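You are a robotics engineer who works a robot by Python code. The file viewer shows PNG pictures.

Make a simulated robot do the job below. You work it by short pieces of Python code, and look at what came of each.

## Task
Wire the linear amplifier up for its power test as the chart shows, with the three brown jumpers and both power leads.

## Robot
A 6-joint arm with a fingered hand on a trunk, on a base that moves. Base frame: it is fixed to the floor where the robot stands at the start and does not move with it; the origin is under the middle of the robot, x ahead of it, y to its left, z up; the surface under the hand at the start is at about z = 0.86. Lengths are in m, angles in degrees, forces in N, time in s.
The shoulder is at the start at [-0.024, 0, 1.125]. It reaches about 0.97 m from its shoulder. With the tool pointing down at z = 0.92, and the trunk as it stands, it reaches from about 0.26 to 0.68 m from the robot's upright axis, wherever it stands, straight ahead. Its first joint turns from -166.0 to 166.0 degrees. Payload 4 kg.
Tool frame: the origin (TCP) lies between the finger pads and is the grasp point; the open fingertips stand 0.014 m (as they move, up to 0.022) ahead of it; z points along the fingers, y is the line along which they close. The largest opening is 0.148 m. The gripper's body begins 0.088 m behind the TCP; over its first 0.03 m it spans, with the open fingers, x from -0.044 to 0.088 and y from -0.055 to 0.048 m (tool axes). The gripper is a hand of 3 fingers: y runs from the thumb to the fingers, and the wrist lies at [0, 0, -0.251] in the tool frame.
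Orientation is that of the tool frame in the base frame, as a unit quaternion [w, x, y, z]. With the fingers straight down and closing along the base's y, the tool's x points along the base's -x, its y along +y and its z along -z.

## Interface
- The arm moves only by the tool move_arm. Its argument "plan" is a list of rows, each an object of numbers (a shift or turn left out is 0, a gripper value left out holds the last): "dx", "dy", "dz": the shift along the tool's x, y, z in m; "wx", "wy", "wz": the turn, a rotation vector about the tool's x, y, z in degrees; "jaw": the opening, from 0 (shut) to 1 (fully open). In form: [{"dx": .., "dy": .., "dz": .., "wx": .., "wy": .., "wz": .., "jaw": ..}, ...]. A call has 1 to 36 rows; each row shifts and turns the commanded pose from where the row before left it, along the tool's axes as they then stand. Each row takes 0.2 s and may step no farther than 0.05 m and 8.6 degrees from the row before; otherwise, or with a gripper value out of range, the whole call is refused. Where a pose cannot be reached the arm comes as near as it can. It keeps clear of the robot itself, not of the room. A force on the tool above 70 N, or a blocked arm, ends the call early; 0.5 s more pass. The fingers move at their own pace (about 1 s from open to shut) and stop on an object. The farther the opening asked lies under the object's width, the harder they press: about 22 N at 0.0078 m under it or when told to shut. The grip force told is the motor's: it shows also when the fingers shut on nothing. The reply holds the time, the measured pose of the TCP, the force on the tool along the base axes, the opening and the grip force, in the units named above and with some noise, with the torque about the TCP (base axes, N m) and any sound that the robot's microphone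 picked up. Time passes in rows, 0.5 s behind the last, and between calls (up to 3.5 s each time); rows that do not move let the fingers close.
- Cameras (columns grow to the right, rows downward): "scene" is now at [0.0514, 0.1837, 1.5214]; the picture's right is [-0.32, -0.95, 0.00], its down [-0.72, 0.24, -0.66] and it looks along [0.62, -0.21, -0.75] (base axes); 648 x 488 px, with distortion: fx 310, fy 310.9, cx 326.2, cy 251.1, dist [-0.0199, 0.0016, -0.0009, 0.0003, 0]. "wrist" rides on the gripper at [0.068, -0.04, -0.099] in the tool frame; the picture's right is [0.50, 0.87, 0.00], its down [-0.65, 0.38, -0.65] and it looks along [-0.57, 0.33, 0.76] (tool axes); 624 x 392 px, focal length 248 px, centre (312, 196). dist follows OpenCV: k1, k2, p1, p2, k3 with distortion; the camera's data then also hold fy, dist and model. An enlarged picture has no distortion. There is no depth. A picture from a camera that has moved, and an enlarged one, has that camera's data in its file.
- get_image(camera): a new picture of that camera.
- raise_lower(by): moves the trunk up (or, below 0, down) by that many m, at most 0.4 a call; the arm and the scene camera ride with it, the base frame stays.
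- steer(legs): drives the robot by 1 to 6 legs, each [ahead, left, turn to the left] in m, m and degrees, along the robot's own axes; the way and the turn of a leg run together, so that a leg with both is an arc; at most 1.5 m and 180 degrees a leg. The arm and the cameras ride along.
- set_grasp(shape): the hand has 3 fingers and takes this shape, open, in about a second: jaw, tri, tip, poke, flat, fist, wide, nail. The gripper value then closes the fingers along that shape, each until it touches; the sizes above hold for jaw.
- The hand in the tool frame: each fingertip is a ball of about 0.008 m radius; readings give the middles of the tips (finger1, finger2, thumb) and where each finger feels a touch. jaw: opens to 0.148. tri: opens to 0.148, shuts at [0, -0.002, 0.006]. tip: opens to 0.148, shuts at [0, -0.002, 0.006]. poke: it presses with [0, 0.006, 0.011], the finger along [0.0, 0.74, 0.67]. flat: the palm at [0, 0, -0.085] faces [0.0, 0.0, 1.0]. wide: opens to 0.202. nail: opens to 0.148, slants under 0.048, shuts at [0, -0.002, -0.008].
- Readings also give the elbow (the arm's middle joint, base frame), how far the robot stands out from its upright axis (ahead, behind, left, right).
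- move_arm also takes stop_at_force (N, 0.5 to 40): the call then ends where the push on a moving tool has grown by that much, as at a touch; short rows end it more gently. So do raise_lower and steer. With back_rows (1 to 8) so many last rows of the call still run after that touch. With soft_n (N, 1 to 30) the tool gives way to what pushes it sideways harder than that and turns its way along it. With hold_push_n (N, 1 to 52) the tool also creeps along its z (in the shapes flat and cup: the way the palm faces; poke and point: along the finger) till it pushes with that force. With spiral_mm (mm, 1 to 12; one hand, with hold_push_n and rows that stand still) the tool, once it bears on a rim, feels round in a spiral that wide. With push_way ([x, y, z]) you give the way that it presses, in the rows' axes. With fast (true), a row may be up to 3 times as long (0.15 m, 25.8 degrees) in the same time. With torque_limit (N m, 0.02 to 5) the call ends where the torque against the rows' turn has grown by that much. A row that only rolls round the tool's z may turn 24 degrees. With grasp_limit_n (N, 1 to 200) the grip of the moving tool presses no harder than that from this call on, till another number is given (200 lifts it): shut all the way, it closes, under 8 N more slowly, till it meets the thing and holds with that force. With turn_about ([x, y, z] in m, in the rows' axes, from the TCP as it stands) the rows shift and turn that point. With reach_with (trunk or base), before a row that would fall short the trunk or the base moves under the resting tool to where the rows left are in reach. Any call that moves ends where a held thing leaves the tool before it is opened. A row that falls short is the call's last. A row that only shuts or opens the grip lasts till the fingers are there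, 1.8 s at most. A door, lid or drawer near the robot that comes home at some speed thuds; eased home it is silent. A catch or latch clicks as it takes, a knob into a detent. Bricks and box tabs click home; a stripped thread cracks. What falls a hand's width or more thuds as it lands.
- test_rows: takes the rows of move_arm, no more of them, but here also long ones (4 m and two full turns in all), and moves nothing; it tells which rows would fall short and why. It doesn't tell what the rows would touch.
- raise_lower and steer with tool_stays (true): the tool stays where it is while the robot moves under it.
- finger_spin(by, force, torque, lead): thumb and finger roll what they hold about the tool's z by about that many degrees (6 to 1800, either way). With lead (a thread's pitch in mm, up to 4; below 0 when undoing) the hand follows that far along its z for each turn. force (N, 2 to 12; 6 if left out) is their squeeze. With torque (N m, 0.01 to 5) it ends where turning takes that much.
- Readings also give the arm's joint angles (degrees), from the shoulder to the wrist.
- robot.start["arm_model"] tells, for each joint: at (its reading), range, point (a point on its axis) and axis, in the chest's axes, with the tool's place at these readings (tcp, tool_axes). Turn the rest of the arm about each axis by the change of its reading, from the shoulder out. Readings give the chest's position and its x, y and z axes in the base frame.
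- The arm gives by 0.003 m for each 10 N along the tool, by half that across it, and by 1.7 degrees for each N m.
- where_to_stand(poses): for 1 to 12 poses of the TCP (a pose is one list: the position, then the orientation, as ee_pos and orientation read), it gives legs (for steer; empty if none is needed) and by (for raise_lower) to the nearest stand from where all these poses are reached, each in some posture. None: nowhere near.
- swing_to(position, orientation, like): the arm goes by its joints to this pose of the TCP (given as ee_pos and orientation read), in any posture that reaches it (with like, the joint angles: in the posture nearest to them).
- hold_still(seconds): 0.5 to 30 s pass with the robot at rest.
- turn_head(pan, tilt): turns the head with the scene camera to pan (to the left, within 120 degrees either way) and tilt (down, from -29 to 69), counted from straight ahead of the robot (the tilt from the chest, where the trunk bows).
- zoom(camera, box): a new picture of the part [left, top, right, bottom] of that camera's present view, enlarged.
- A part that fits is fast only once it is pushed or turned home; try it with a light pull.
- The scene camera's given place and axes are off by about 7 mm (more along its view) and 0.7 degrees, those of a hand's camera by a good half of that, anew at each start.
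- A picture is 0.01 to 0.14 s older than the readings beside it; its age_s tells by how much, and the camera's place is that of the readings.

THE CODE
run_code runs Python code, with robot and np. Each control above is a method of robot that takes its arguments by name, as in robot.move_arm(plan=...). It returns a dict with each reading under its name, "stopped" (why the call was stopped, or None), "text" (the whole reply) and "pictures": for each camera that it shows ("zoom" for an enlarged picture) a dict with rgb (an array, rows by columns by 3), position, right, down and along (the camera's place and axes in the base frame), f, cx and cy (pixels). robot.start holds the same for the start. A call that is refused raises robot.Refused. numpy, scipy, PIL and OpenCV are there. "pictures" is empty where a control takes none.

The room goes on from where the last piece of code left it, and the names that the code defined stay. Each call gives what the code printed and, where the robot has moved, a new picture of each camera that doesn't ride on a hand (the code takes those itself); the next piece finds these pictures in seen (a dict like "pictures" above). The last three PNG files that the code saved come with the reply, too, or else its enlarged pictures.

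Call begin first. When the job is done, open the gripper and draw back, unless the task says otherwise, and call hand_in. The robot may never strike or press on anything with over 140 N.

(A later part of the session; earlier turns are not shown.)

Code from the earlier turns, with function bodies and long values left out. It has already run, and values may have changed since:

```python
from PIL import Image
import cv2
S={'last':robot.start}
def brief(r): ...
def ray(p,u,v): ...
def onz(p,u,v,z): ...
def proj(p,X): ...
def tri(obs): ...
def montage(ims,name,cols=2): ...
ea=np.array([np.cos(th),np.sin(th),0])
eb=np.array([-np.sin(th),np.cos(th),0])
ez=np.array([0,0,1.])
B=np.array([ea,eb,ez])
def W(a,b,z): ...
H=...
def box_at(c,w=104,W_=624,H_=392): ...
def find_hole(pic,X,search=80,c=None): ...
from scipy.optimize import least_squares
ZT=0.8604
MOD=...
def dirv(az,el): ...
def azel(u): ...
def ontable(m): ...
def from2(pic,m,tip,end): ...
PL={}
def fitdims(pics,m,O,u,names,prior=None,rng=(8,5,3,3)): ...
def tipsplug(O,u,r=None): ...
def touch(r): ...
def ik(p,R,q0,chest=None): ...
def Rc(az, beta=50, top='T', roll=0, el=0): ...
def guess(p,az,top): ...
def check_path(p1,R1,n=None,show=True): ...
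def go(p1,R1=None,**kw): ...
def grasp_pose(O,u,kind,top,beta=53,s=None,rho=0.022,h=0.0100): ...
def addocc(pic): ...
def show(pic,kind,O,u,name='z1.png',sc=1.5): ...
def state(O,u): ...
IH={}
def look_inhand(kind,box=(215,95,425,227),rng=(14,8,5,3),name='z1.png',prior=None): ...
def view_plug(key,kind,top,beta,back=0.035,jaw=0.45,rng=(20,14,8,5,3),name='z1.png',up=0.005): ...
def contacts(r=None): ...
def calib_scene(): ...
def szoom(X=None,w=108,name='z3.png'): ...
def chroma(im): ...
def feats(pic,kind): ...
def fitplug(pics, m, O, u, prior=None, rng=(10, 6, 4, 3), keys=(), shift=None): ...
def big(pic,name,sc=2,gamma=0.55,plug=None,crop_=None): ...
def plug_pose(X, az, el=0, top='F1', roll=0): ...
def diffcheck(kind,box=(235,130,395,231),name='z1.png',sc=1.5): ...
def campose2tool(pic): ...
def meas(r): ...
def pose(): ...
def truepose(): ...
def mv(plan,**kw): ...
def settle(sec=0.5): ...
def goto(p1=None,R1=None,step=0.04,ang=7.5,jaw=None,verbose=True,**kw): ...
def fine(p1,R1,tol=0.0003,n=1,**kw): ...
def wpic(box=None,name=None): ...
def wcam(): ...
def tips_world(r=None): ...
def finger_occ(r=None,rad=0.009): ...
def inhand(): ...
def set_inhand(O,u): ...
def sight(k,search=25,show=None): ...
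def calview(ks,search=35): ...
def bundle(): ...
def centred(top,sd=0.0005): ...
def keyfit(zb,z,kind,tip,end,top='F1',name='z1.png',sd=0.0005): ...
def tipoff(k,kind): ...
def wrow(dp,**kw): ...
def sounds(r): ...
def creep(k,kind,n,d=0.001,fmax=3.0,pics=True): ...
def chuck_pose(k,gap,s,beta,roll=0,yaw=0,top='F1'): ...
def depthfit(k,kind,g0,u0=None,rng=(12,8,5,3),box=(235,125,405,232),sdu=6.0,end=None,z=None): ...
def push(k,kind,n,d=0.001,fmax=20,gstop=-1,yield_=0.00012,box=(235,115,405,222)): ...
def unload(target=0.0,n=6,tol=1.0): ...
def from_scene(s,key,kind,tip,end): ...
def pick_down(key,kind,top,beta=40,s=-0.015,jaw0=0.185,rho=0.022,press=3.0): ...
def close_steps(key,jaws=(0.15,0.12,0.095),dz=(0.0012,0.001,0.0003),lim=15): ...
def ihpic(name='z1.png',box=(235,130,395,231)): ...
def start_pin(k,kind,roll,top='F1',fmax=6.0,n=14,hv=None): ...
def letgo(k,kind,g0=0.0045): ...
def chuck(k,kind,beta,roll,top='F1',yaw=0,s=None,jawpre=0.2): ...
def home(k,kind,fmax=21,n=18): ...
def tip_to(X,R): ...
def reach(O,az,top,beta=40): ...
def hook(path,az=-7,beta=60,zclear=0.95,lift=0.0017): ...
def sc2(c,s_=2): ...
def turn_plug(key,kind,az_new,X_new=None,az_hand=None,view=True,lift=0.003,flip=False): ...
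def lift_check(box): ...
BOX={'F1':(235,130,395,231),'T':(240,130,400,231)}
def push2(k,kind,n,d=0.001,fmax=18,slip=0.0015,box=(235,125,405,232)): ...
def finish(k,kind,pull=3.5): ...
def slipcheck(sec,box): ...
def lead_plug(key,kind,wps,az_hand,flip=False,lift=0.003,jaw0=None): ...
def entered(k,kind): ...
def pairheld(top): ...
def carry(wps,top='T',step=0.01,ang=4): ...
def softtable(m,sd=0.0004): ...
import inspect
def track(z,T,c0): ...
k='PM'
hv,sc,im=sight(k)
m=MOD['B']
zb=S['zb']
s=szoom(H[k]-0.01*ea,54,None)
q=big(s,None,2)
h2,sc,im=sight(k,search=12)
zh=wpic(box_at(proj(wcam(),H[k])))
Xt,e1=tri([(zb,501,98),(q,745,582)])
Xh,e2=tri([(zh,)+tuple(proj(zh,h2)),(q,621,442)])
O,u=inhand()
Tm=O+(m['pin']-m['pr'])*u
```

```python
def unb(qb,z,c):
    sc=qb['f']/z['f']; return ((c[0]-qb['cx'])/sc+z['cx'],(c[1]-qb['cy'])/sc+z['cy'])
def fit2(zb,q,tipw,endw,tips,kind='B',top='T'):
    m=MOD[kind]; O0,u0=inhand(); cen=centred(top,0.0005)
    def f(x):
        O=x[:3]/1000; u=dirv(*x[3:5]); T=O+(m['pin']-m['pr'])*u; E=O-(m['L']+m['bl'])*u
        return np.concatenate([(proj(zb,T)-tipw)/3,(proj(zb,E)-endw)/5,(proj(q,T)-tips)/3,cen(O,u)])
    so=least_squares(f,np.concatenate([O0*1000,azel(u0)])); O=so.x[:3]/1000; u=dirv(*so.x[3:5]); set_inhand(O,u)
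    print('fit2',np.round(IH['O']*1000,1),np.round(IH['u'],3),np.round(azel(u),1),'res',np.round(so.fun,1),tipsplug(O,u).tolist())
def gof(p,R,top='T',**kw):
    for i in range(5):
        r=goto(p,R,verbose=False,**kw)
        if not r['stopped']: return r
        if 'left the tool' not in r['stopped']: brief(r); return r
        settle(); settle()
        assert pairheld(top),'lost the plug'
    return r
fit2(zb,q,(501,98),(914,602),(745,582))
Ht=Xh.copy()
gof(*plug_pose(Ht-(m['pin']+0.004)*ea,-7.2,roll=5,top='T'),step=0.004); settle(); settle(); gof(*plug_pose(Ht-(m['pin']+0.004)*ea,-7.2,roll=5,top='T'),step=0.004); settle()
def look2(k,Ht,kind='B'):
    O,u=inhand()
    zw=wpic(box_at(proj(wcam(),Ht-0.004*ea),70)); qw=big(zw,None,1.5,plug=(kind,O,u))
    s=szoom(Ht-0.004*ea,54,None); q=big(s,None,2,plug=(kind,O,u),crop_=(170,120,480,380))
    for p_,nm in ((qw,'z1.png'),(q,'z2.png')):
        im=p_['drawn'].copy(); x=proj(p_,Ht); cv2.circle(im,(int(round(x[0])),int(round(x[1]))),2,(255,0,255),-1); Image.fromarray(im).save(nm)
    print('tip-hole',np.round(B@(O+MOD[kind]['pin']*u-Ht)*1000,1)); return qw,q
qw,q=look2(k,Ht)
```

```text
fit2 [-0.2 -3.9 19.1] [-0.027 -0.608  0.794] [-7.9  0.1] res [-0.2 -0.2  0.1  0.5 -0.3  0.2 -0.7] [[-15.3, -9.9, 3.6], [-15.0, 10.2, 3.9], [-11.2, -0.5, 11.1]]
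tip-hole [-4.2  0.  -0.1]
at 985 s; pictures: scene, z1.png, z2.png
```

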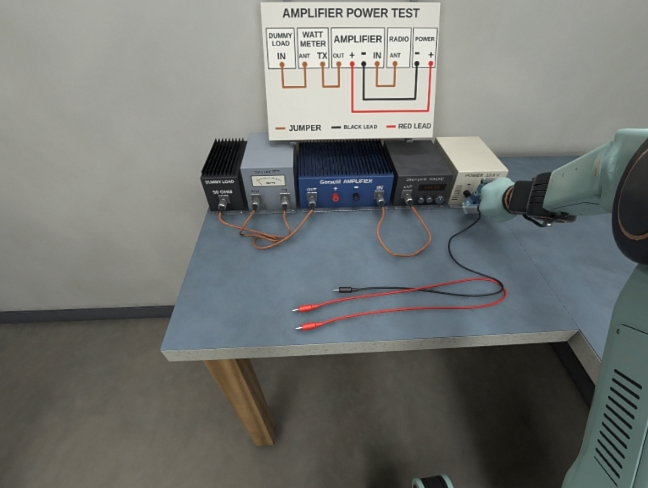

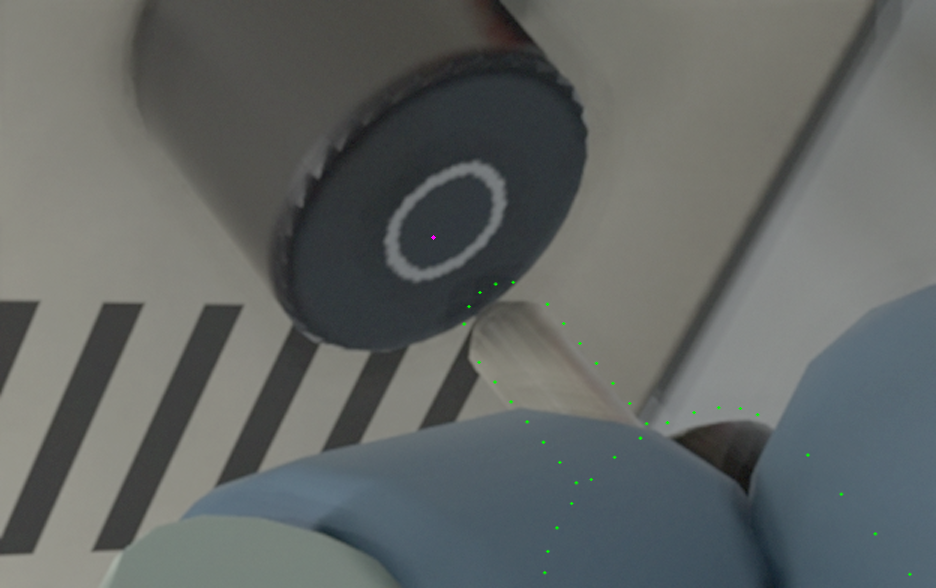

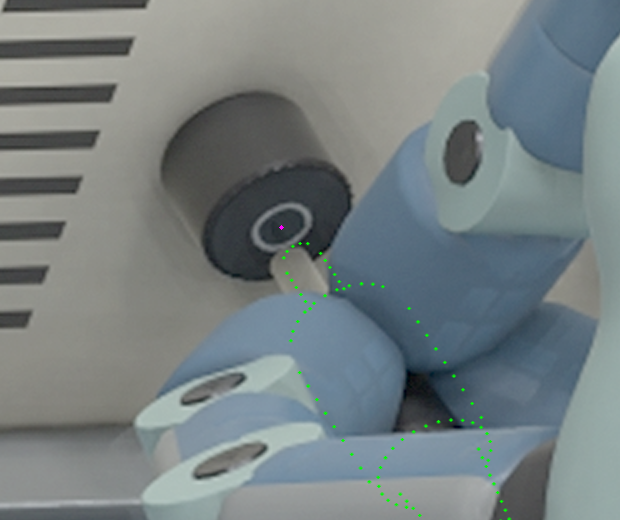

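```python
def rel(qw,q,tw,ts,hw,hs,kind='B'):
    Xt,e1=tri([(qw,)+tw,(q,)+ts]); Xh,e2=tri([(qw,)+hw,(q,)+hs]); d=B@(Xt-Xh); d[0]+=MOD[kind]['pr']*0.9
    print('tip-hole (seen)',np.round(d*1000,2),'miss',np.round(np.array(e1+e2)*1000,2)); return d
d=rel(qw,q,(509,337),(292,266),(446,221),(282,227))
r=mv([wrow(-d[1]*eb-d[2]*ez+(-0.002-d[0])*ea),{},{}]); print(r['stopped'],r['mean force'])
O,u=inhand(); Ht=O+(m['pin']+0.002)*u
qw,q=look2(k,Ht)
```

```text
tip-hole (seen) [-4.63  1.31 -0.29] miss [0.09 0.09 0.16 0.16]
None [0.12, 0.14, 0.07]
tip-hole [-2. -0. -0.]
at 986 s; pictures: scene, z1.png, z2.png
```

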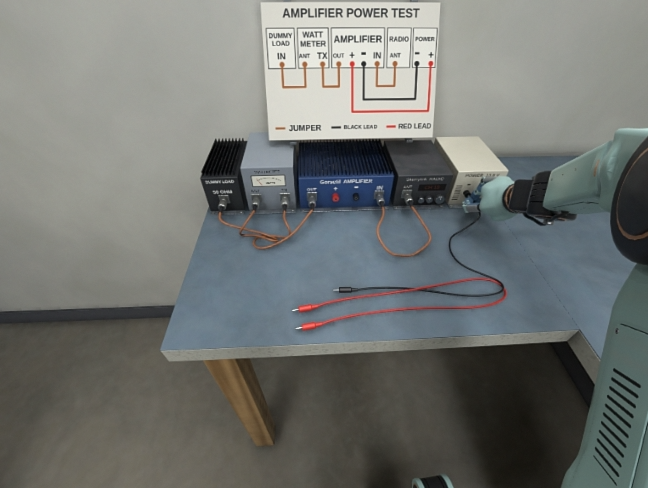

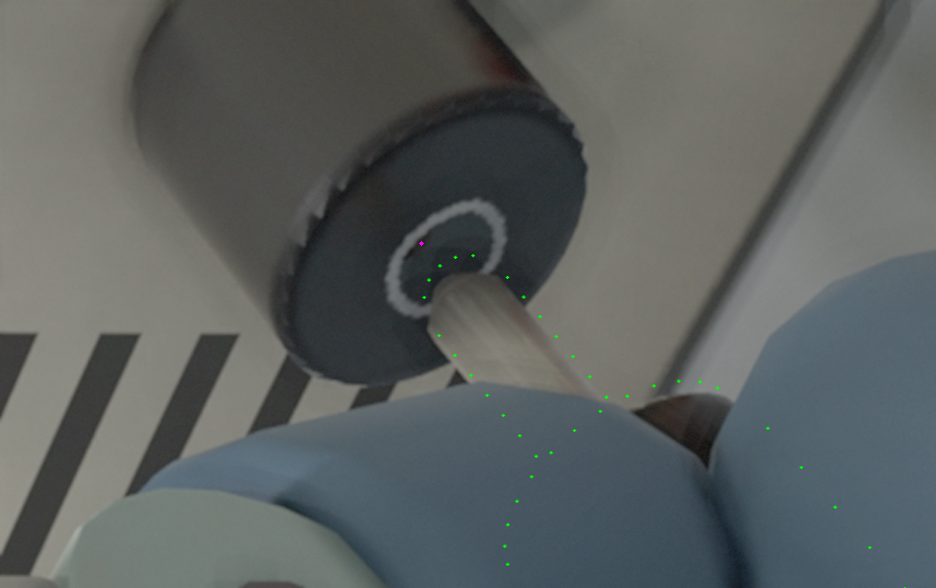

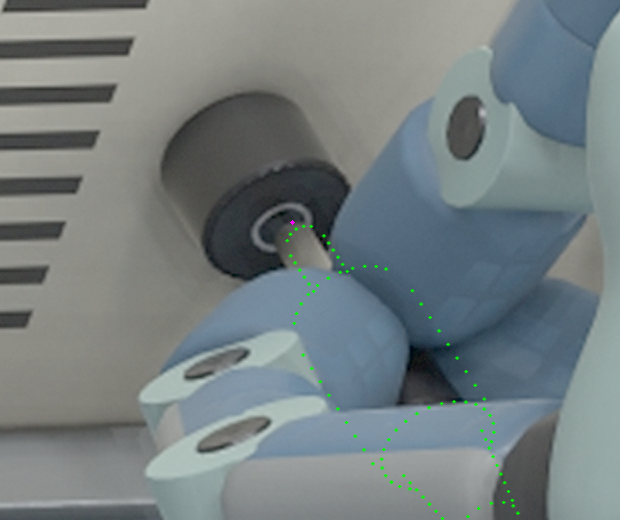

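```python
def creep2(k,kind,n,Ht,d=0.001,fmax=5.5,top='T',yld=0.00012):
    ims=[]; F=np.zeros(3); m=MOD[kind]
    for i in range(n):
        lat=np.clip(F[1:]*yld,-0.0004,0.0004)*(np.abs(F[1:])>0.8)
        r=mv([wrow(d*ea+lat[0]*eb+lat[1]*ez),{},{},{}]); snd=sounds(r); st=r['stopped']
        if st and 'left the tool' in st: r=settle(); snd+=sounds(r)
        F=B@np.array(r.get('mean force',r['contact_force'])); O,u=inhand()
        print('tip',np.round(B@(O+m['pin']*u-Ht)*1000,1),'F',np.round(F,1),'g',r['grip_force'],[int(t is not None) for t in r.get('touch',[])],snd,(st or '')[:45])
        ims.append(big(wpic([255,120,395,208]),None,1,plug=(kind,O,u))['drawn'])
        if (st and 'left the tool' not in st) or np.linalg.norm(F)>fmax or snd or not pairheld(top): break
    montage([ims[0],ims[len(ims)//3],ims[2*len(ims)//3],ims[-1]],'m1.png'); return bool(snd)
d=rel(qw,q,(472,310),(294,239),(447,258),(282,228))
mv([wrow(-0.7*(d[1]*eb+d[2]*ez)),{}])
creep2(k,'B',10,Ht)
```

```text
tip-hole (seen) [-1.56  0.19  0.81] miss [0.51 0.51 0.45 0.45]
tip [-1.  -0.1 -0.6] F [ 0.1 -0.1 -0. ] g 6.7 [1, 1, 0] [] 
tip [ 0.  -0.1 -0.6] F [-0.1  0.5 -0.3] g 6.4 [1, 1, 0] [] 
tip [ 1.  -0.1 -0.6] F [-0.3  0.1 -0.2] g 0.2 [] []
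at 990 s; pictures: scene, m1.png
```

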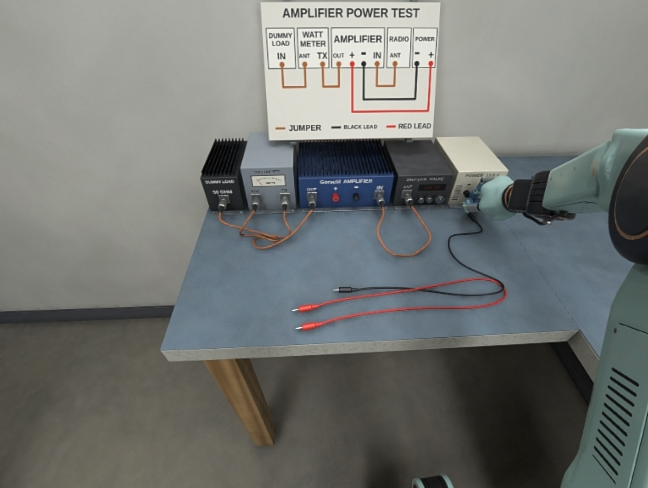

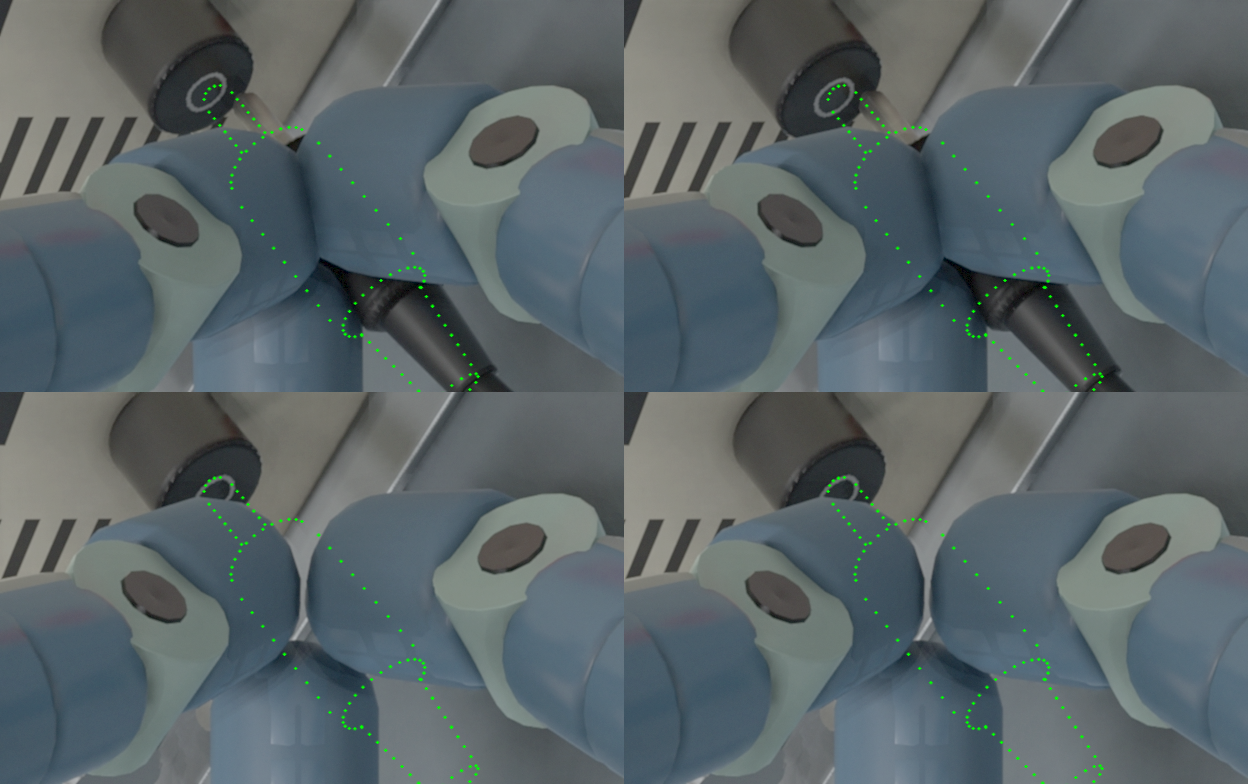

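```python
go(pose()[0]-0.03*ea+0.04*ez,step=0.01)
w=wpic(name='z2.png')
go(pose()[0]-0.02*ea+0.09*ez-0.03*eb,step=0.02)
s=szoom(H['PM']-0.04*ea-0.02*ez,80,'z3.png'); big(s,'z3.png',2); S['s']=s
```

```text
at 993 s; pictures: scene, z2.png, z3.png
```

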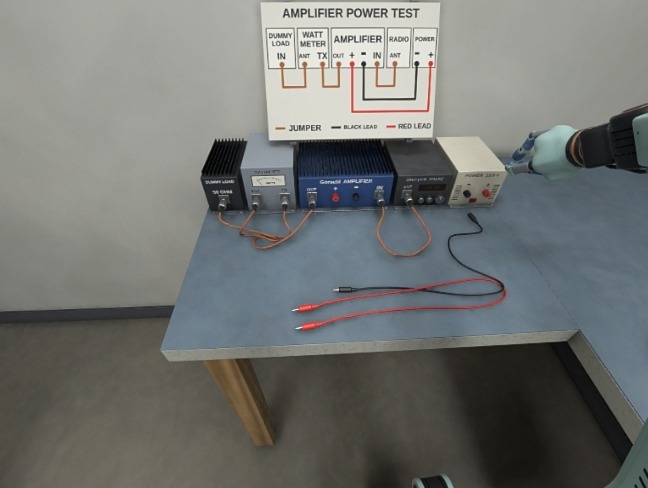

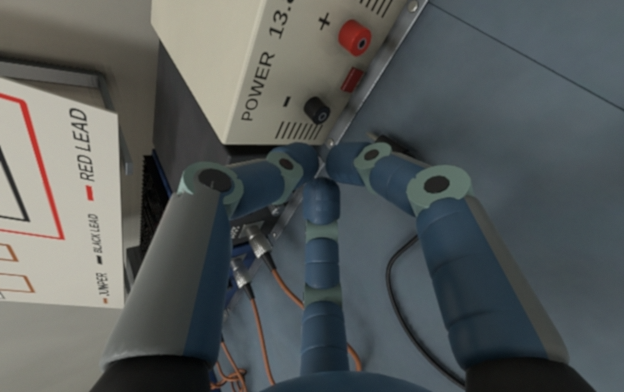

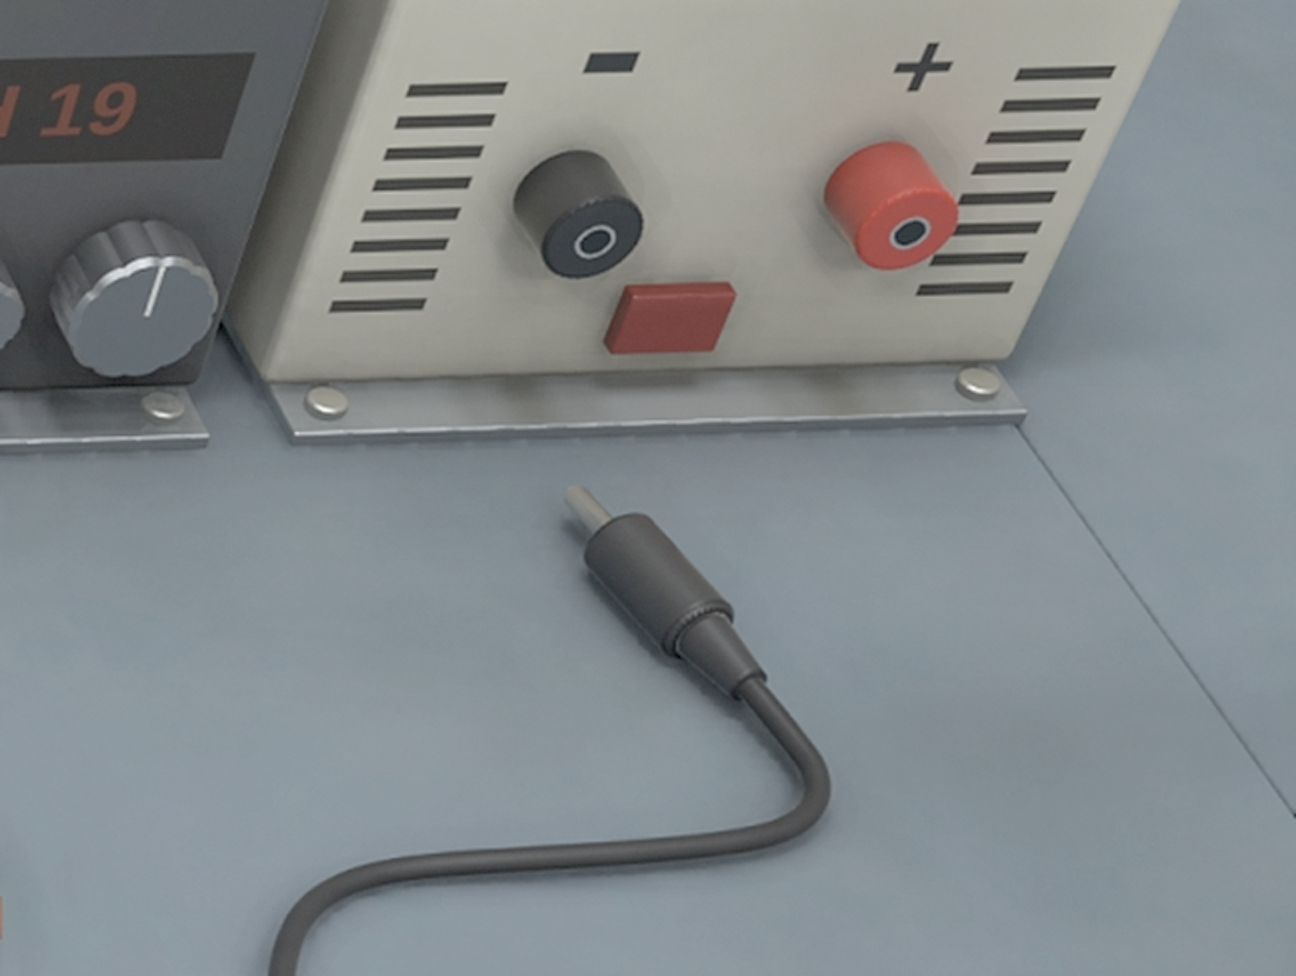

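```python
q=big(S['s'],None,2)
from_scene(S['s'],'Ka','B',unb(q,S['s'],(573,487)),unb(q,S['s'],(752,686))); print(B@PL['Ka'][0])
s=szoom(W(0.712,-0.1,0.93),216,'z3.png'); q=big(s,'z3.png',2); S['q']=q
s=szoom(W(0.712,0.12,0.93),130,'z2.png'); q2=big(s,'z2.png',2); S['q2']=q2
```

```text
Ka [ 0.6334 -0.2865  0.8656] [3.2 0. ] 0.0516 0.26
[ 0.6643 -0.2049  0.8656]
at 993 s; pictures: z3.png, z2.png
```

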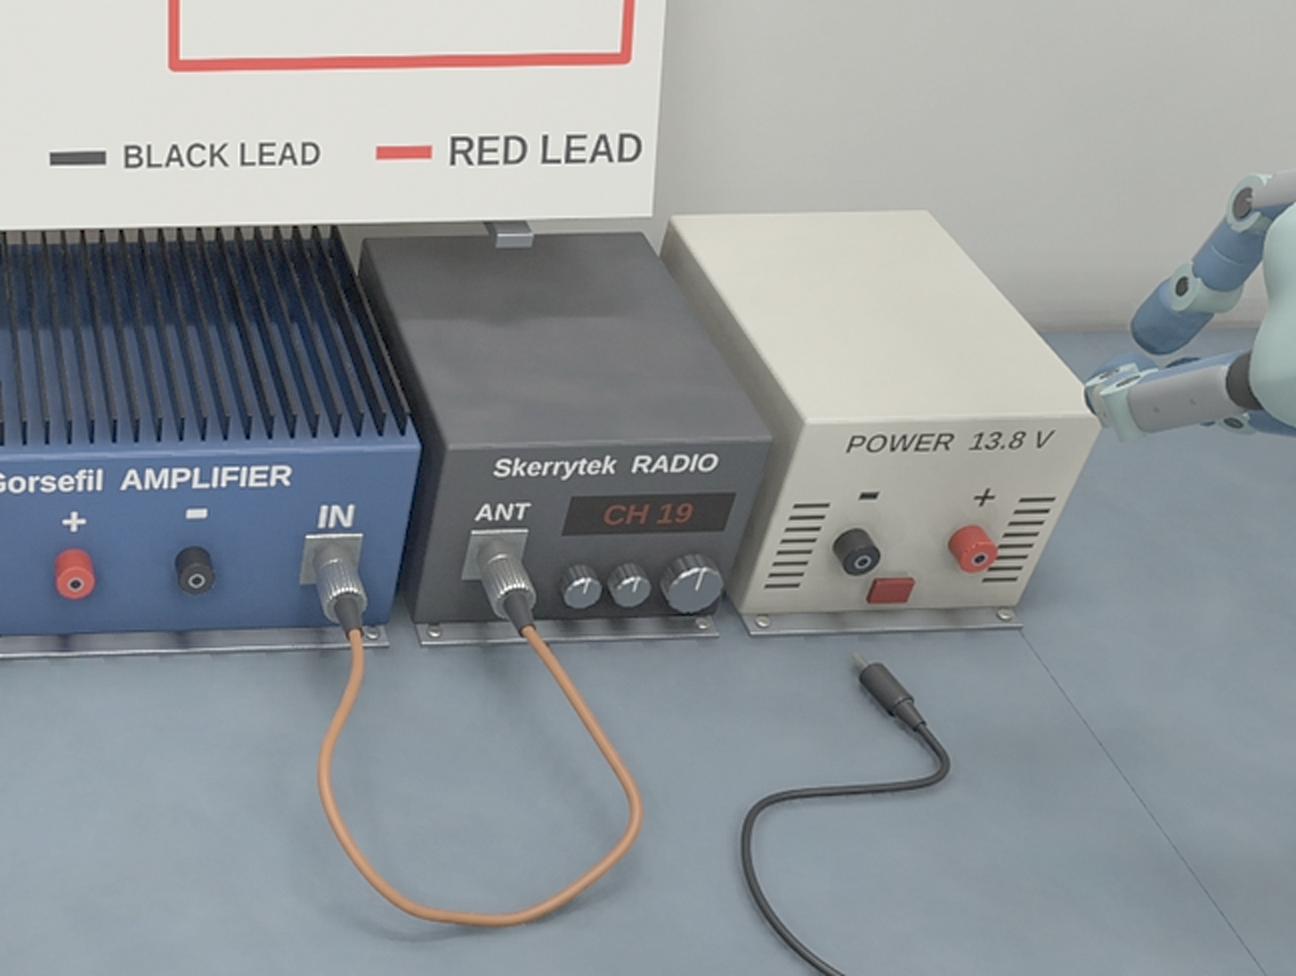

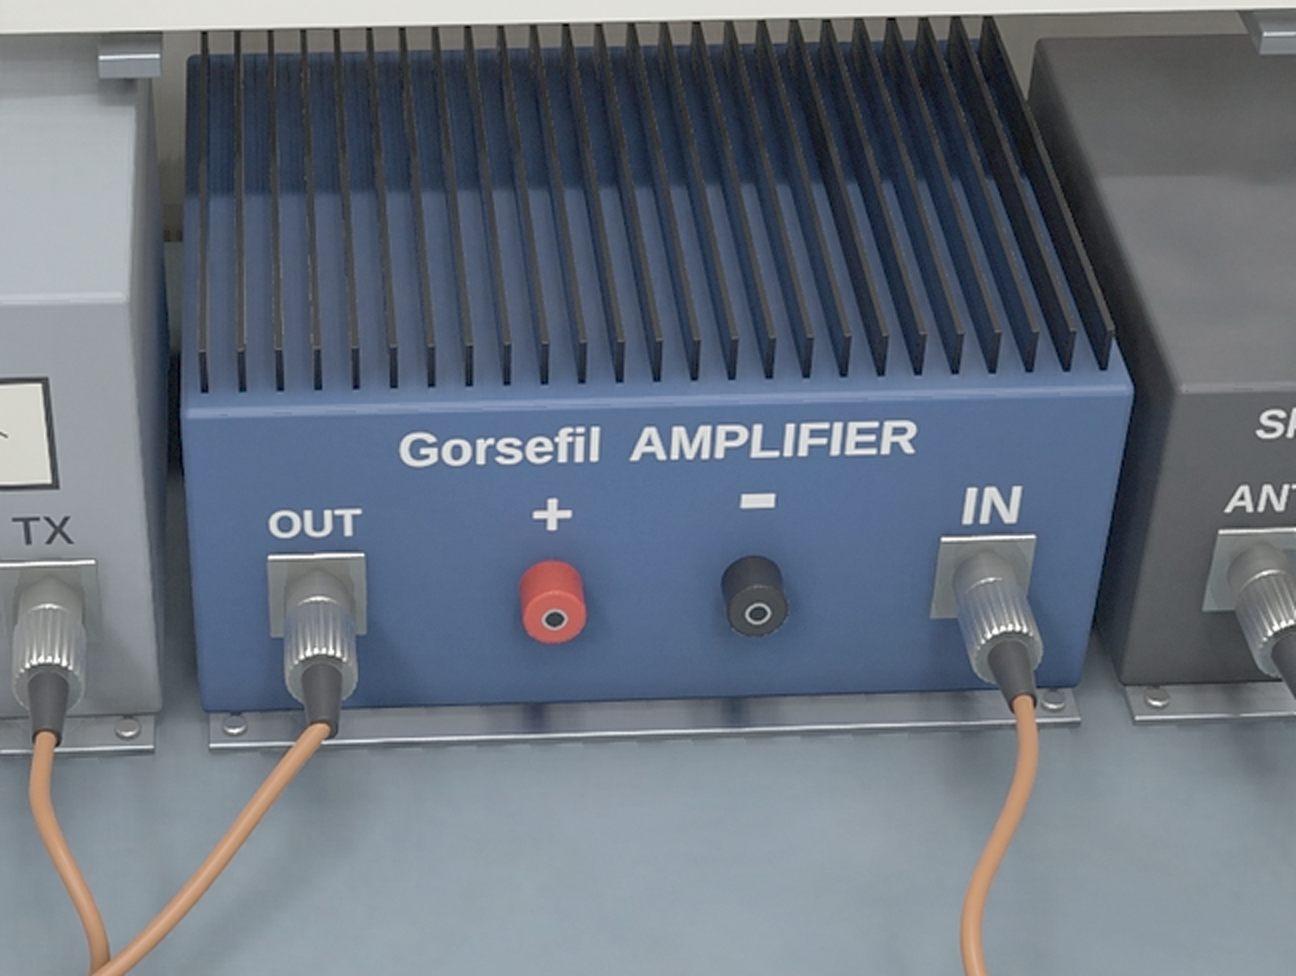

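```python
s=szoom(np.array([0.55,-0.19,ZT]),150,None); q=big(s,'z3.png',2); S['q']=q
z=view_plug('Ka','B','T',38,up=0.03,jaw=0.3,rng=(16,12,8,5,3))
w=wpic(name='z2.png'); S['w']=w
print(S['last']['joint angles'])
```

```text
Ka [ 0.6318 -0.2846  0.8656] [ 6.4566 -0.0694] 0.38 [37.6, 20.9, 0.0, 96.8, 83.1, 36.0, 77.3]
[37.6, 20.9, 0.0, 96.8, 83.1, 36.0, 77.3]
at 995 s; pictures: scene, z3.png, z1.png, z2.png
```

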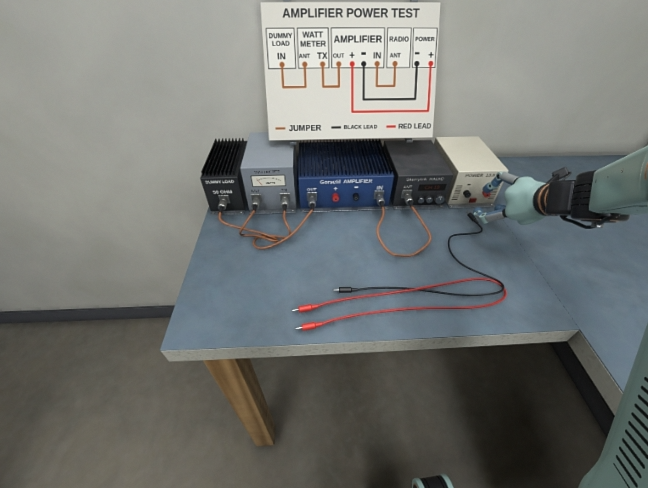

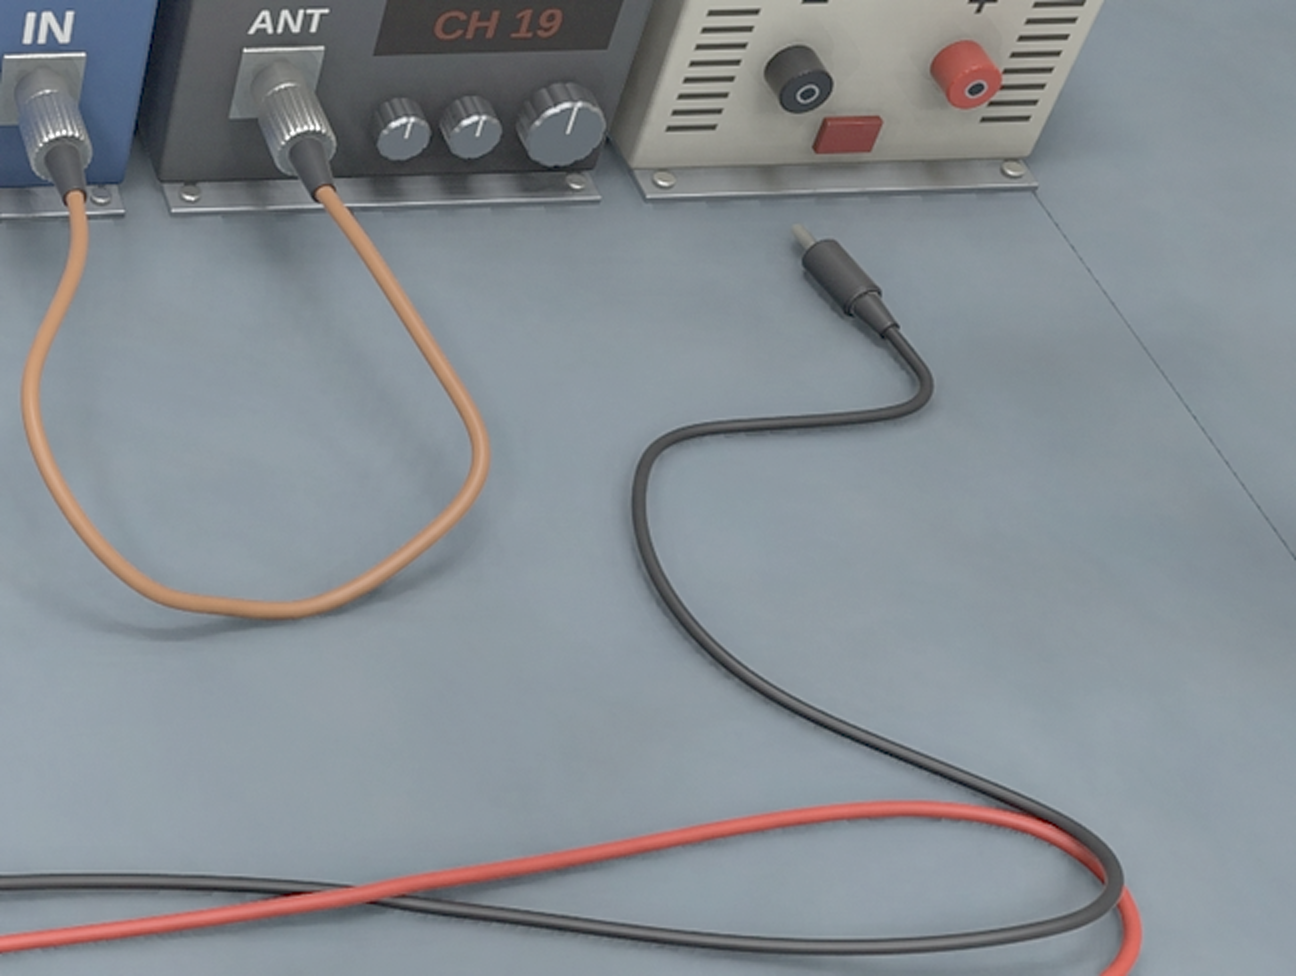

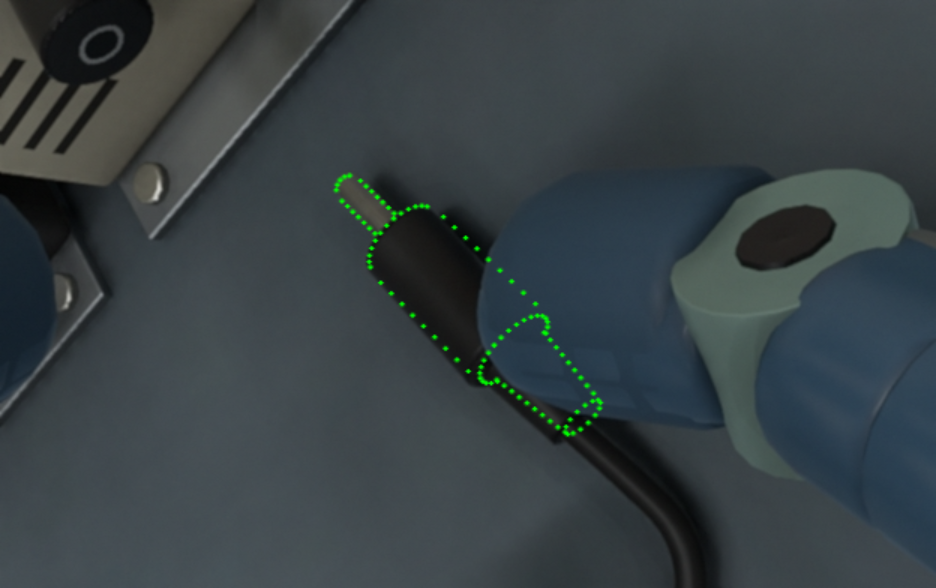

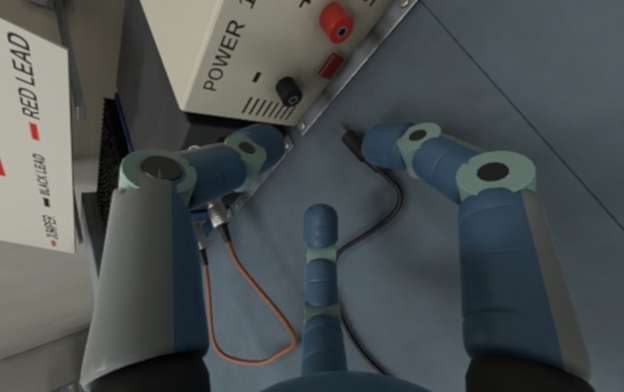

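```python
s=szoom(np.array([0.445,-0.07,ZT]),80,None); q=big(s,'z3.png',2); S['q']=q
for c in [(370,890),(600,848),(150,925),(150,882),(600,928)]: print(c,onz(S['q0'] if 'q0' in S else q,*c,ZT+0.004))
O,u=PL['Ka']; PL['Ka']=(O,dirv(4.5,0))
z=view_plug('Ka','B','T',38,up=0.008,jaw=0.4,rng=(16,12,8,5,3))
```

```text
(370, 890) [ 0.3896 -0.0112  0.8644]
(600, 848) [ 0.3904 -0.0408  0.8644]
(150, 925) [0.3895 0.0165 0.8644]
(150, 882) [0.3953 0.0145 0.8644]
(600, 928) [ 0.3795 -0.0364  0.8644]
Ka [ 0.6316 -0.2844  0.8657] [3.245  1.0307] 0.27 [37.6, 22.7, 0.0, 97.6, 86.2, 36.6, 72.2]
at 997 s; pictures: scene, z3.png, z1.png
```

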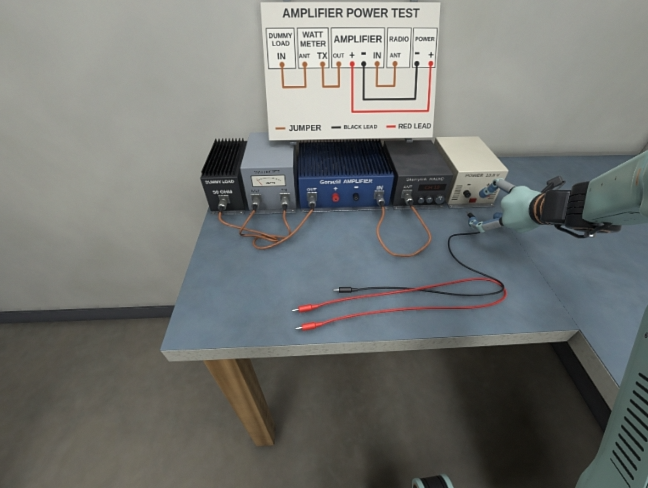

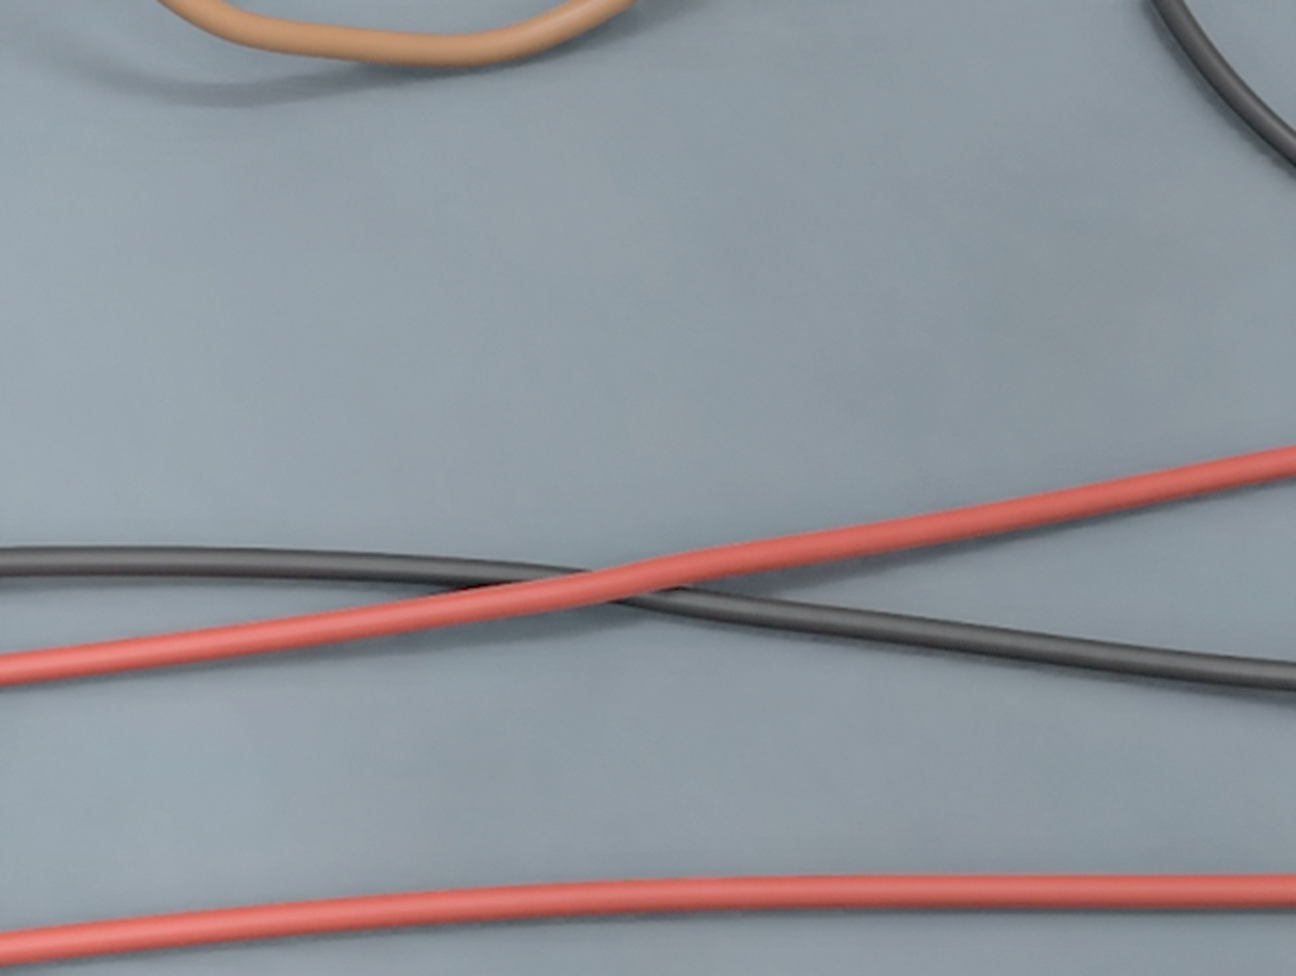

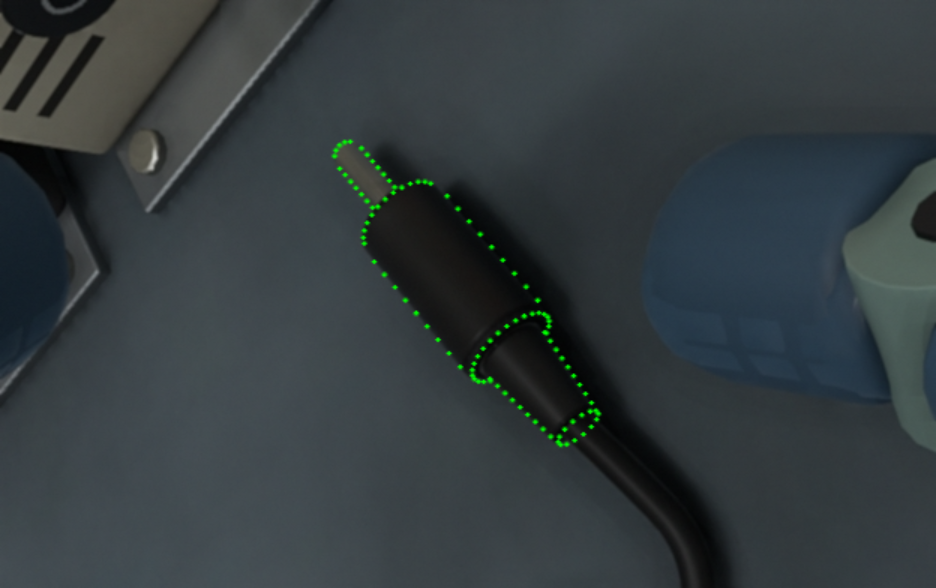

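```python
q=S['q']
red=[onz(q,*c,ZT+0.006) for c in [(450,606),(600,586),(700,565),(850,536)]]; blk=[onz(q,*c,ZT+0.002) for c in [(400,569),(500,575),(750,609),(900,627)]]
print(np.round(red,4),np.round(blk,4))
def pickB(key,s=-0.018,beta=38):
    pick_down(key,'B','T',beta=beta,s=s,jaw0=0.15,rho=0.019,press=3.5)
    for j,d in ((0.11,.0015),(0.085,.001),(0.06,.0007)):
        r=mv([wrow([0,0,-d],jaw=j),{}],grasp_limit_n=3); state(*PL[key])
    set_inhand(*PL[key])
pickB('Ka')
r=gof(pose()[0]+[0,0,0.016],pose()[1],step=0.002); r=state(*inhand()); print(r['fingertips'])
ihpic(box=BOX['T'])
```

```text
[[ 0.427  -0.0353  0.8664]
 [ 0.4266 -0.0551  0.8664]
 [ 0.4276 -0.0689  0.8664]
 [ 0.4286 -0.0896  0.8664]] [[ 0.4365 -0.033   0.8624]
 [ 0.4333 -0.0452  0.8624]
 [ 0.4226 -0.0745  0.8624]
 [ 0.4166 -0.0921  0.8624]]
w 0.0219 g 0.1 ['mean force: [-0.03, -1.24, 5.44]', 'touch: [[0.0203, 0.0153, 0.011], [-0.0187, 0.0159, 0.0107], -]']
[[-19.3, -16.0, 2.9], [-19.0, 17.1, 3.0], [-1.5, 0.5, 25.0]]
w 0.0207 g 3.1 ['mean force: [-0.29, -0.22, 2.86]', 'touch: [[0.0128, 0.0113, 0.0077], [-0.014, 0.0114, 0.009], -]']
[[-18.6, -12.9, 4.5], [-18.9, 13.6, 3.2], [-3.5, -0.2, 19.6]]
w 0.0203 g 3.0 ['mean force: [-0.5, -0.4, 4.27]', 'touch: [[0.0136, 0.0108, 0.0088], [-0.013, 0.0112, 0.0092], -]']
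[[-18.7, -12.8, 3.9], [-18.2, 12.7, 4.3], [-3.7, -0.2, 19.2]]
w 0.0203 g 2.7 ['mean force: [-0.22, -0.21, 3.53]', 'touch: [[0.0139, 0.0111, 0.0089], [-0.0125, 0.0106, 0.0084], -]']
[[-18.7, -12.8, 3.9], [-18.2, 12.7, 4.3], [-3.7, -0.2, 19.2]]
w 0.0168 g 3.3 ['mean force: [0.0, -0.14, -0.45]', 'touch: [[0.0055, 0.0078, 0.0059], [-0.005, 0.0079, 0.005], -]']
[[-18.4, -12.6, 2.4], [-18.7, 11.5, 3.4], [-6.4, 0.9, 18.0]]
[[0.0127, 0.0062, 0.005], [-0.0114, 0.0057, 0.0041], [-0.0009, -0.0135, 0.0044]]
at 1023 s; pictures: scene, z1.png
```

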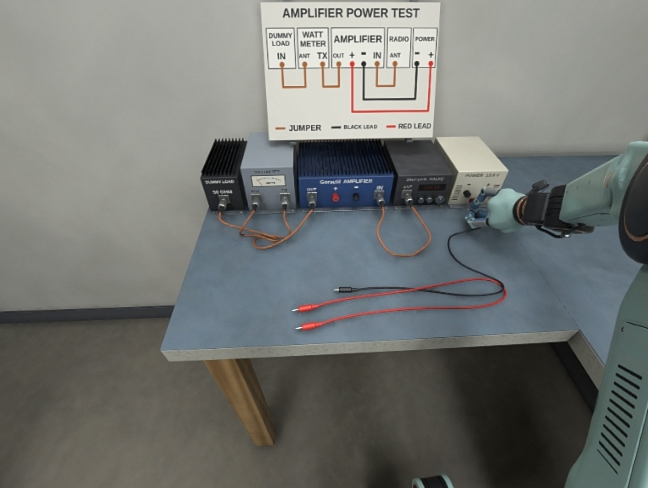

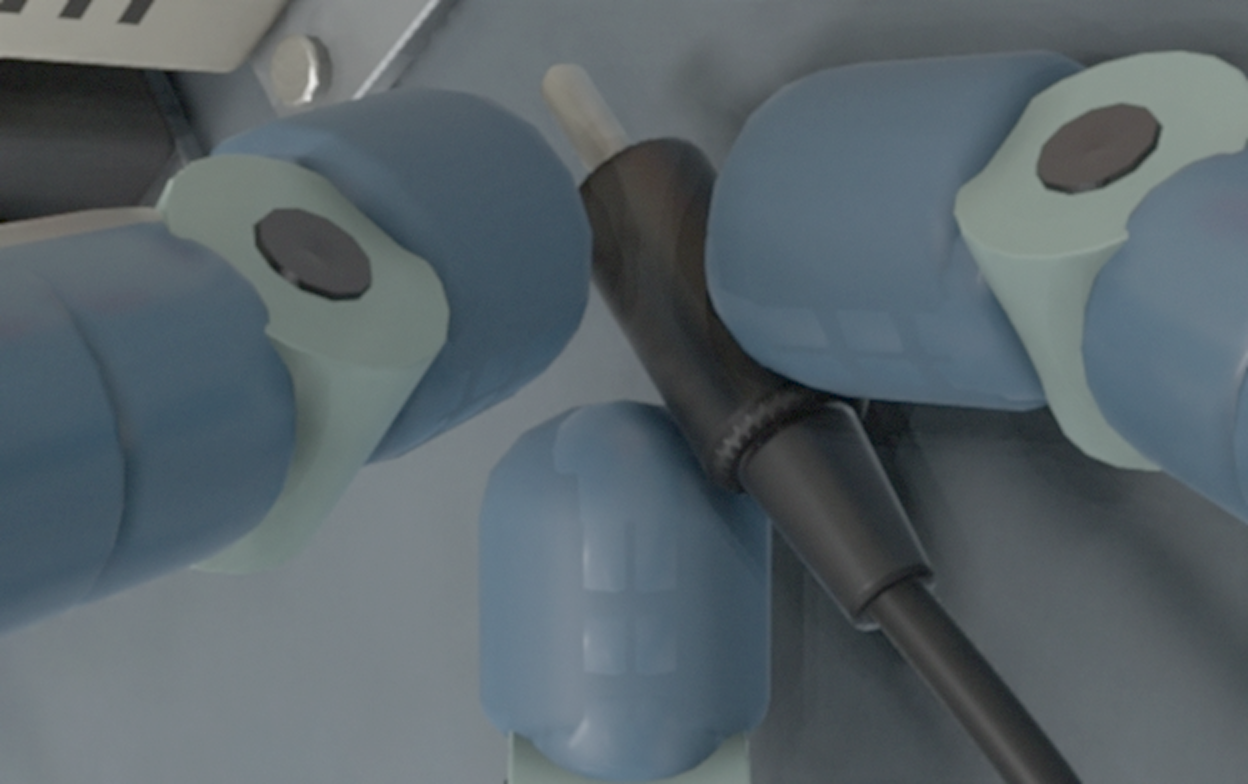

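```python
z0=wpic(list(BOX['T'])); g0=np.log(z0['rgb'].astype(np.float32).sum(2)+30)
T1=g0[260:330,400:480]; T2=g0[20:75,260:320]
for i in range(3):
    r=settle(1.2); z=wpic(list(BOX['T']))
    print(track(z,T1,(400,260)),track(z,T2,(260,20)),r['grip_force'],r['width'],r['fingertips'],r['touch'])
ihpic(box=BOX['T']); 
s=szoom(inhand()[0],54,None); q=big(s,'z3.png',2); S['q']=q
```

```text
(array([0, 0]), 0.9872158765792847) (array([0, 0]), 0.9938790202140808) 3.3 0.0168 [[0.0127, 0.0062, 0.005], [-0.0114, 0.0057, 0.0041], [-0.0009, -0.0135, 0.0044]] [[0.0058, 0.0069, 0.0059], [-0.0044, 0.008, 0.0046], None]
(array([0, 0]), 0.9868560433387756) (array([0, 0]), 0.9930425882339478) 3.1 0.0168 [[0.0127, 0.0062, 0.005], [-0.0114, 0.0057, 0.0041], [-0.0009, -0.0135, 0.0044]] [[0.0062, 0.0081, 0.0058], [-0.0045, 0.008, 0.005], None]
(array([0, 0]), 0.9873431921005249) (array([0, 0]), 0.9931175112724304) 2.8 0.0168 [[0.0127, 0.0062, 0.005], [-0.0114, 0.0057, 0.0041], [-0.0009, -0.0135, 0.0044]] [[0.0062, 0.0072, 0.0058], [-0.0045, 0.0082, 0.0052], None]
at 1033 s; pictures: scene, z1.png, z3.png
```

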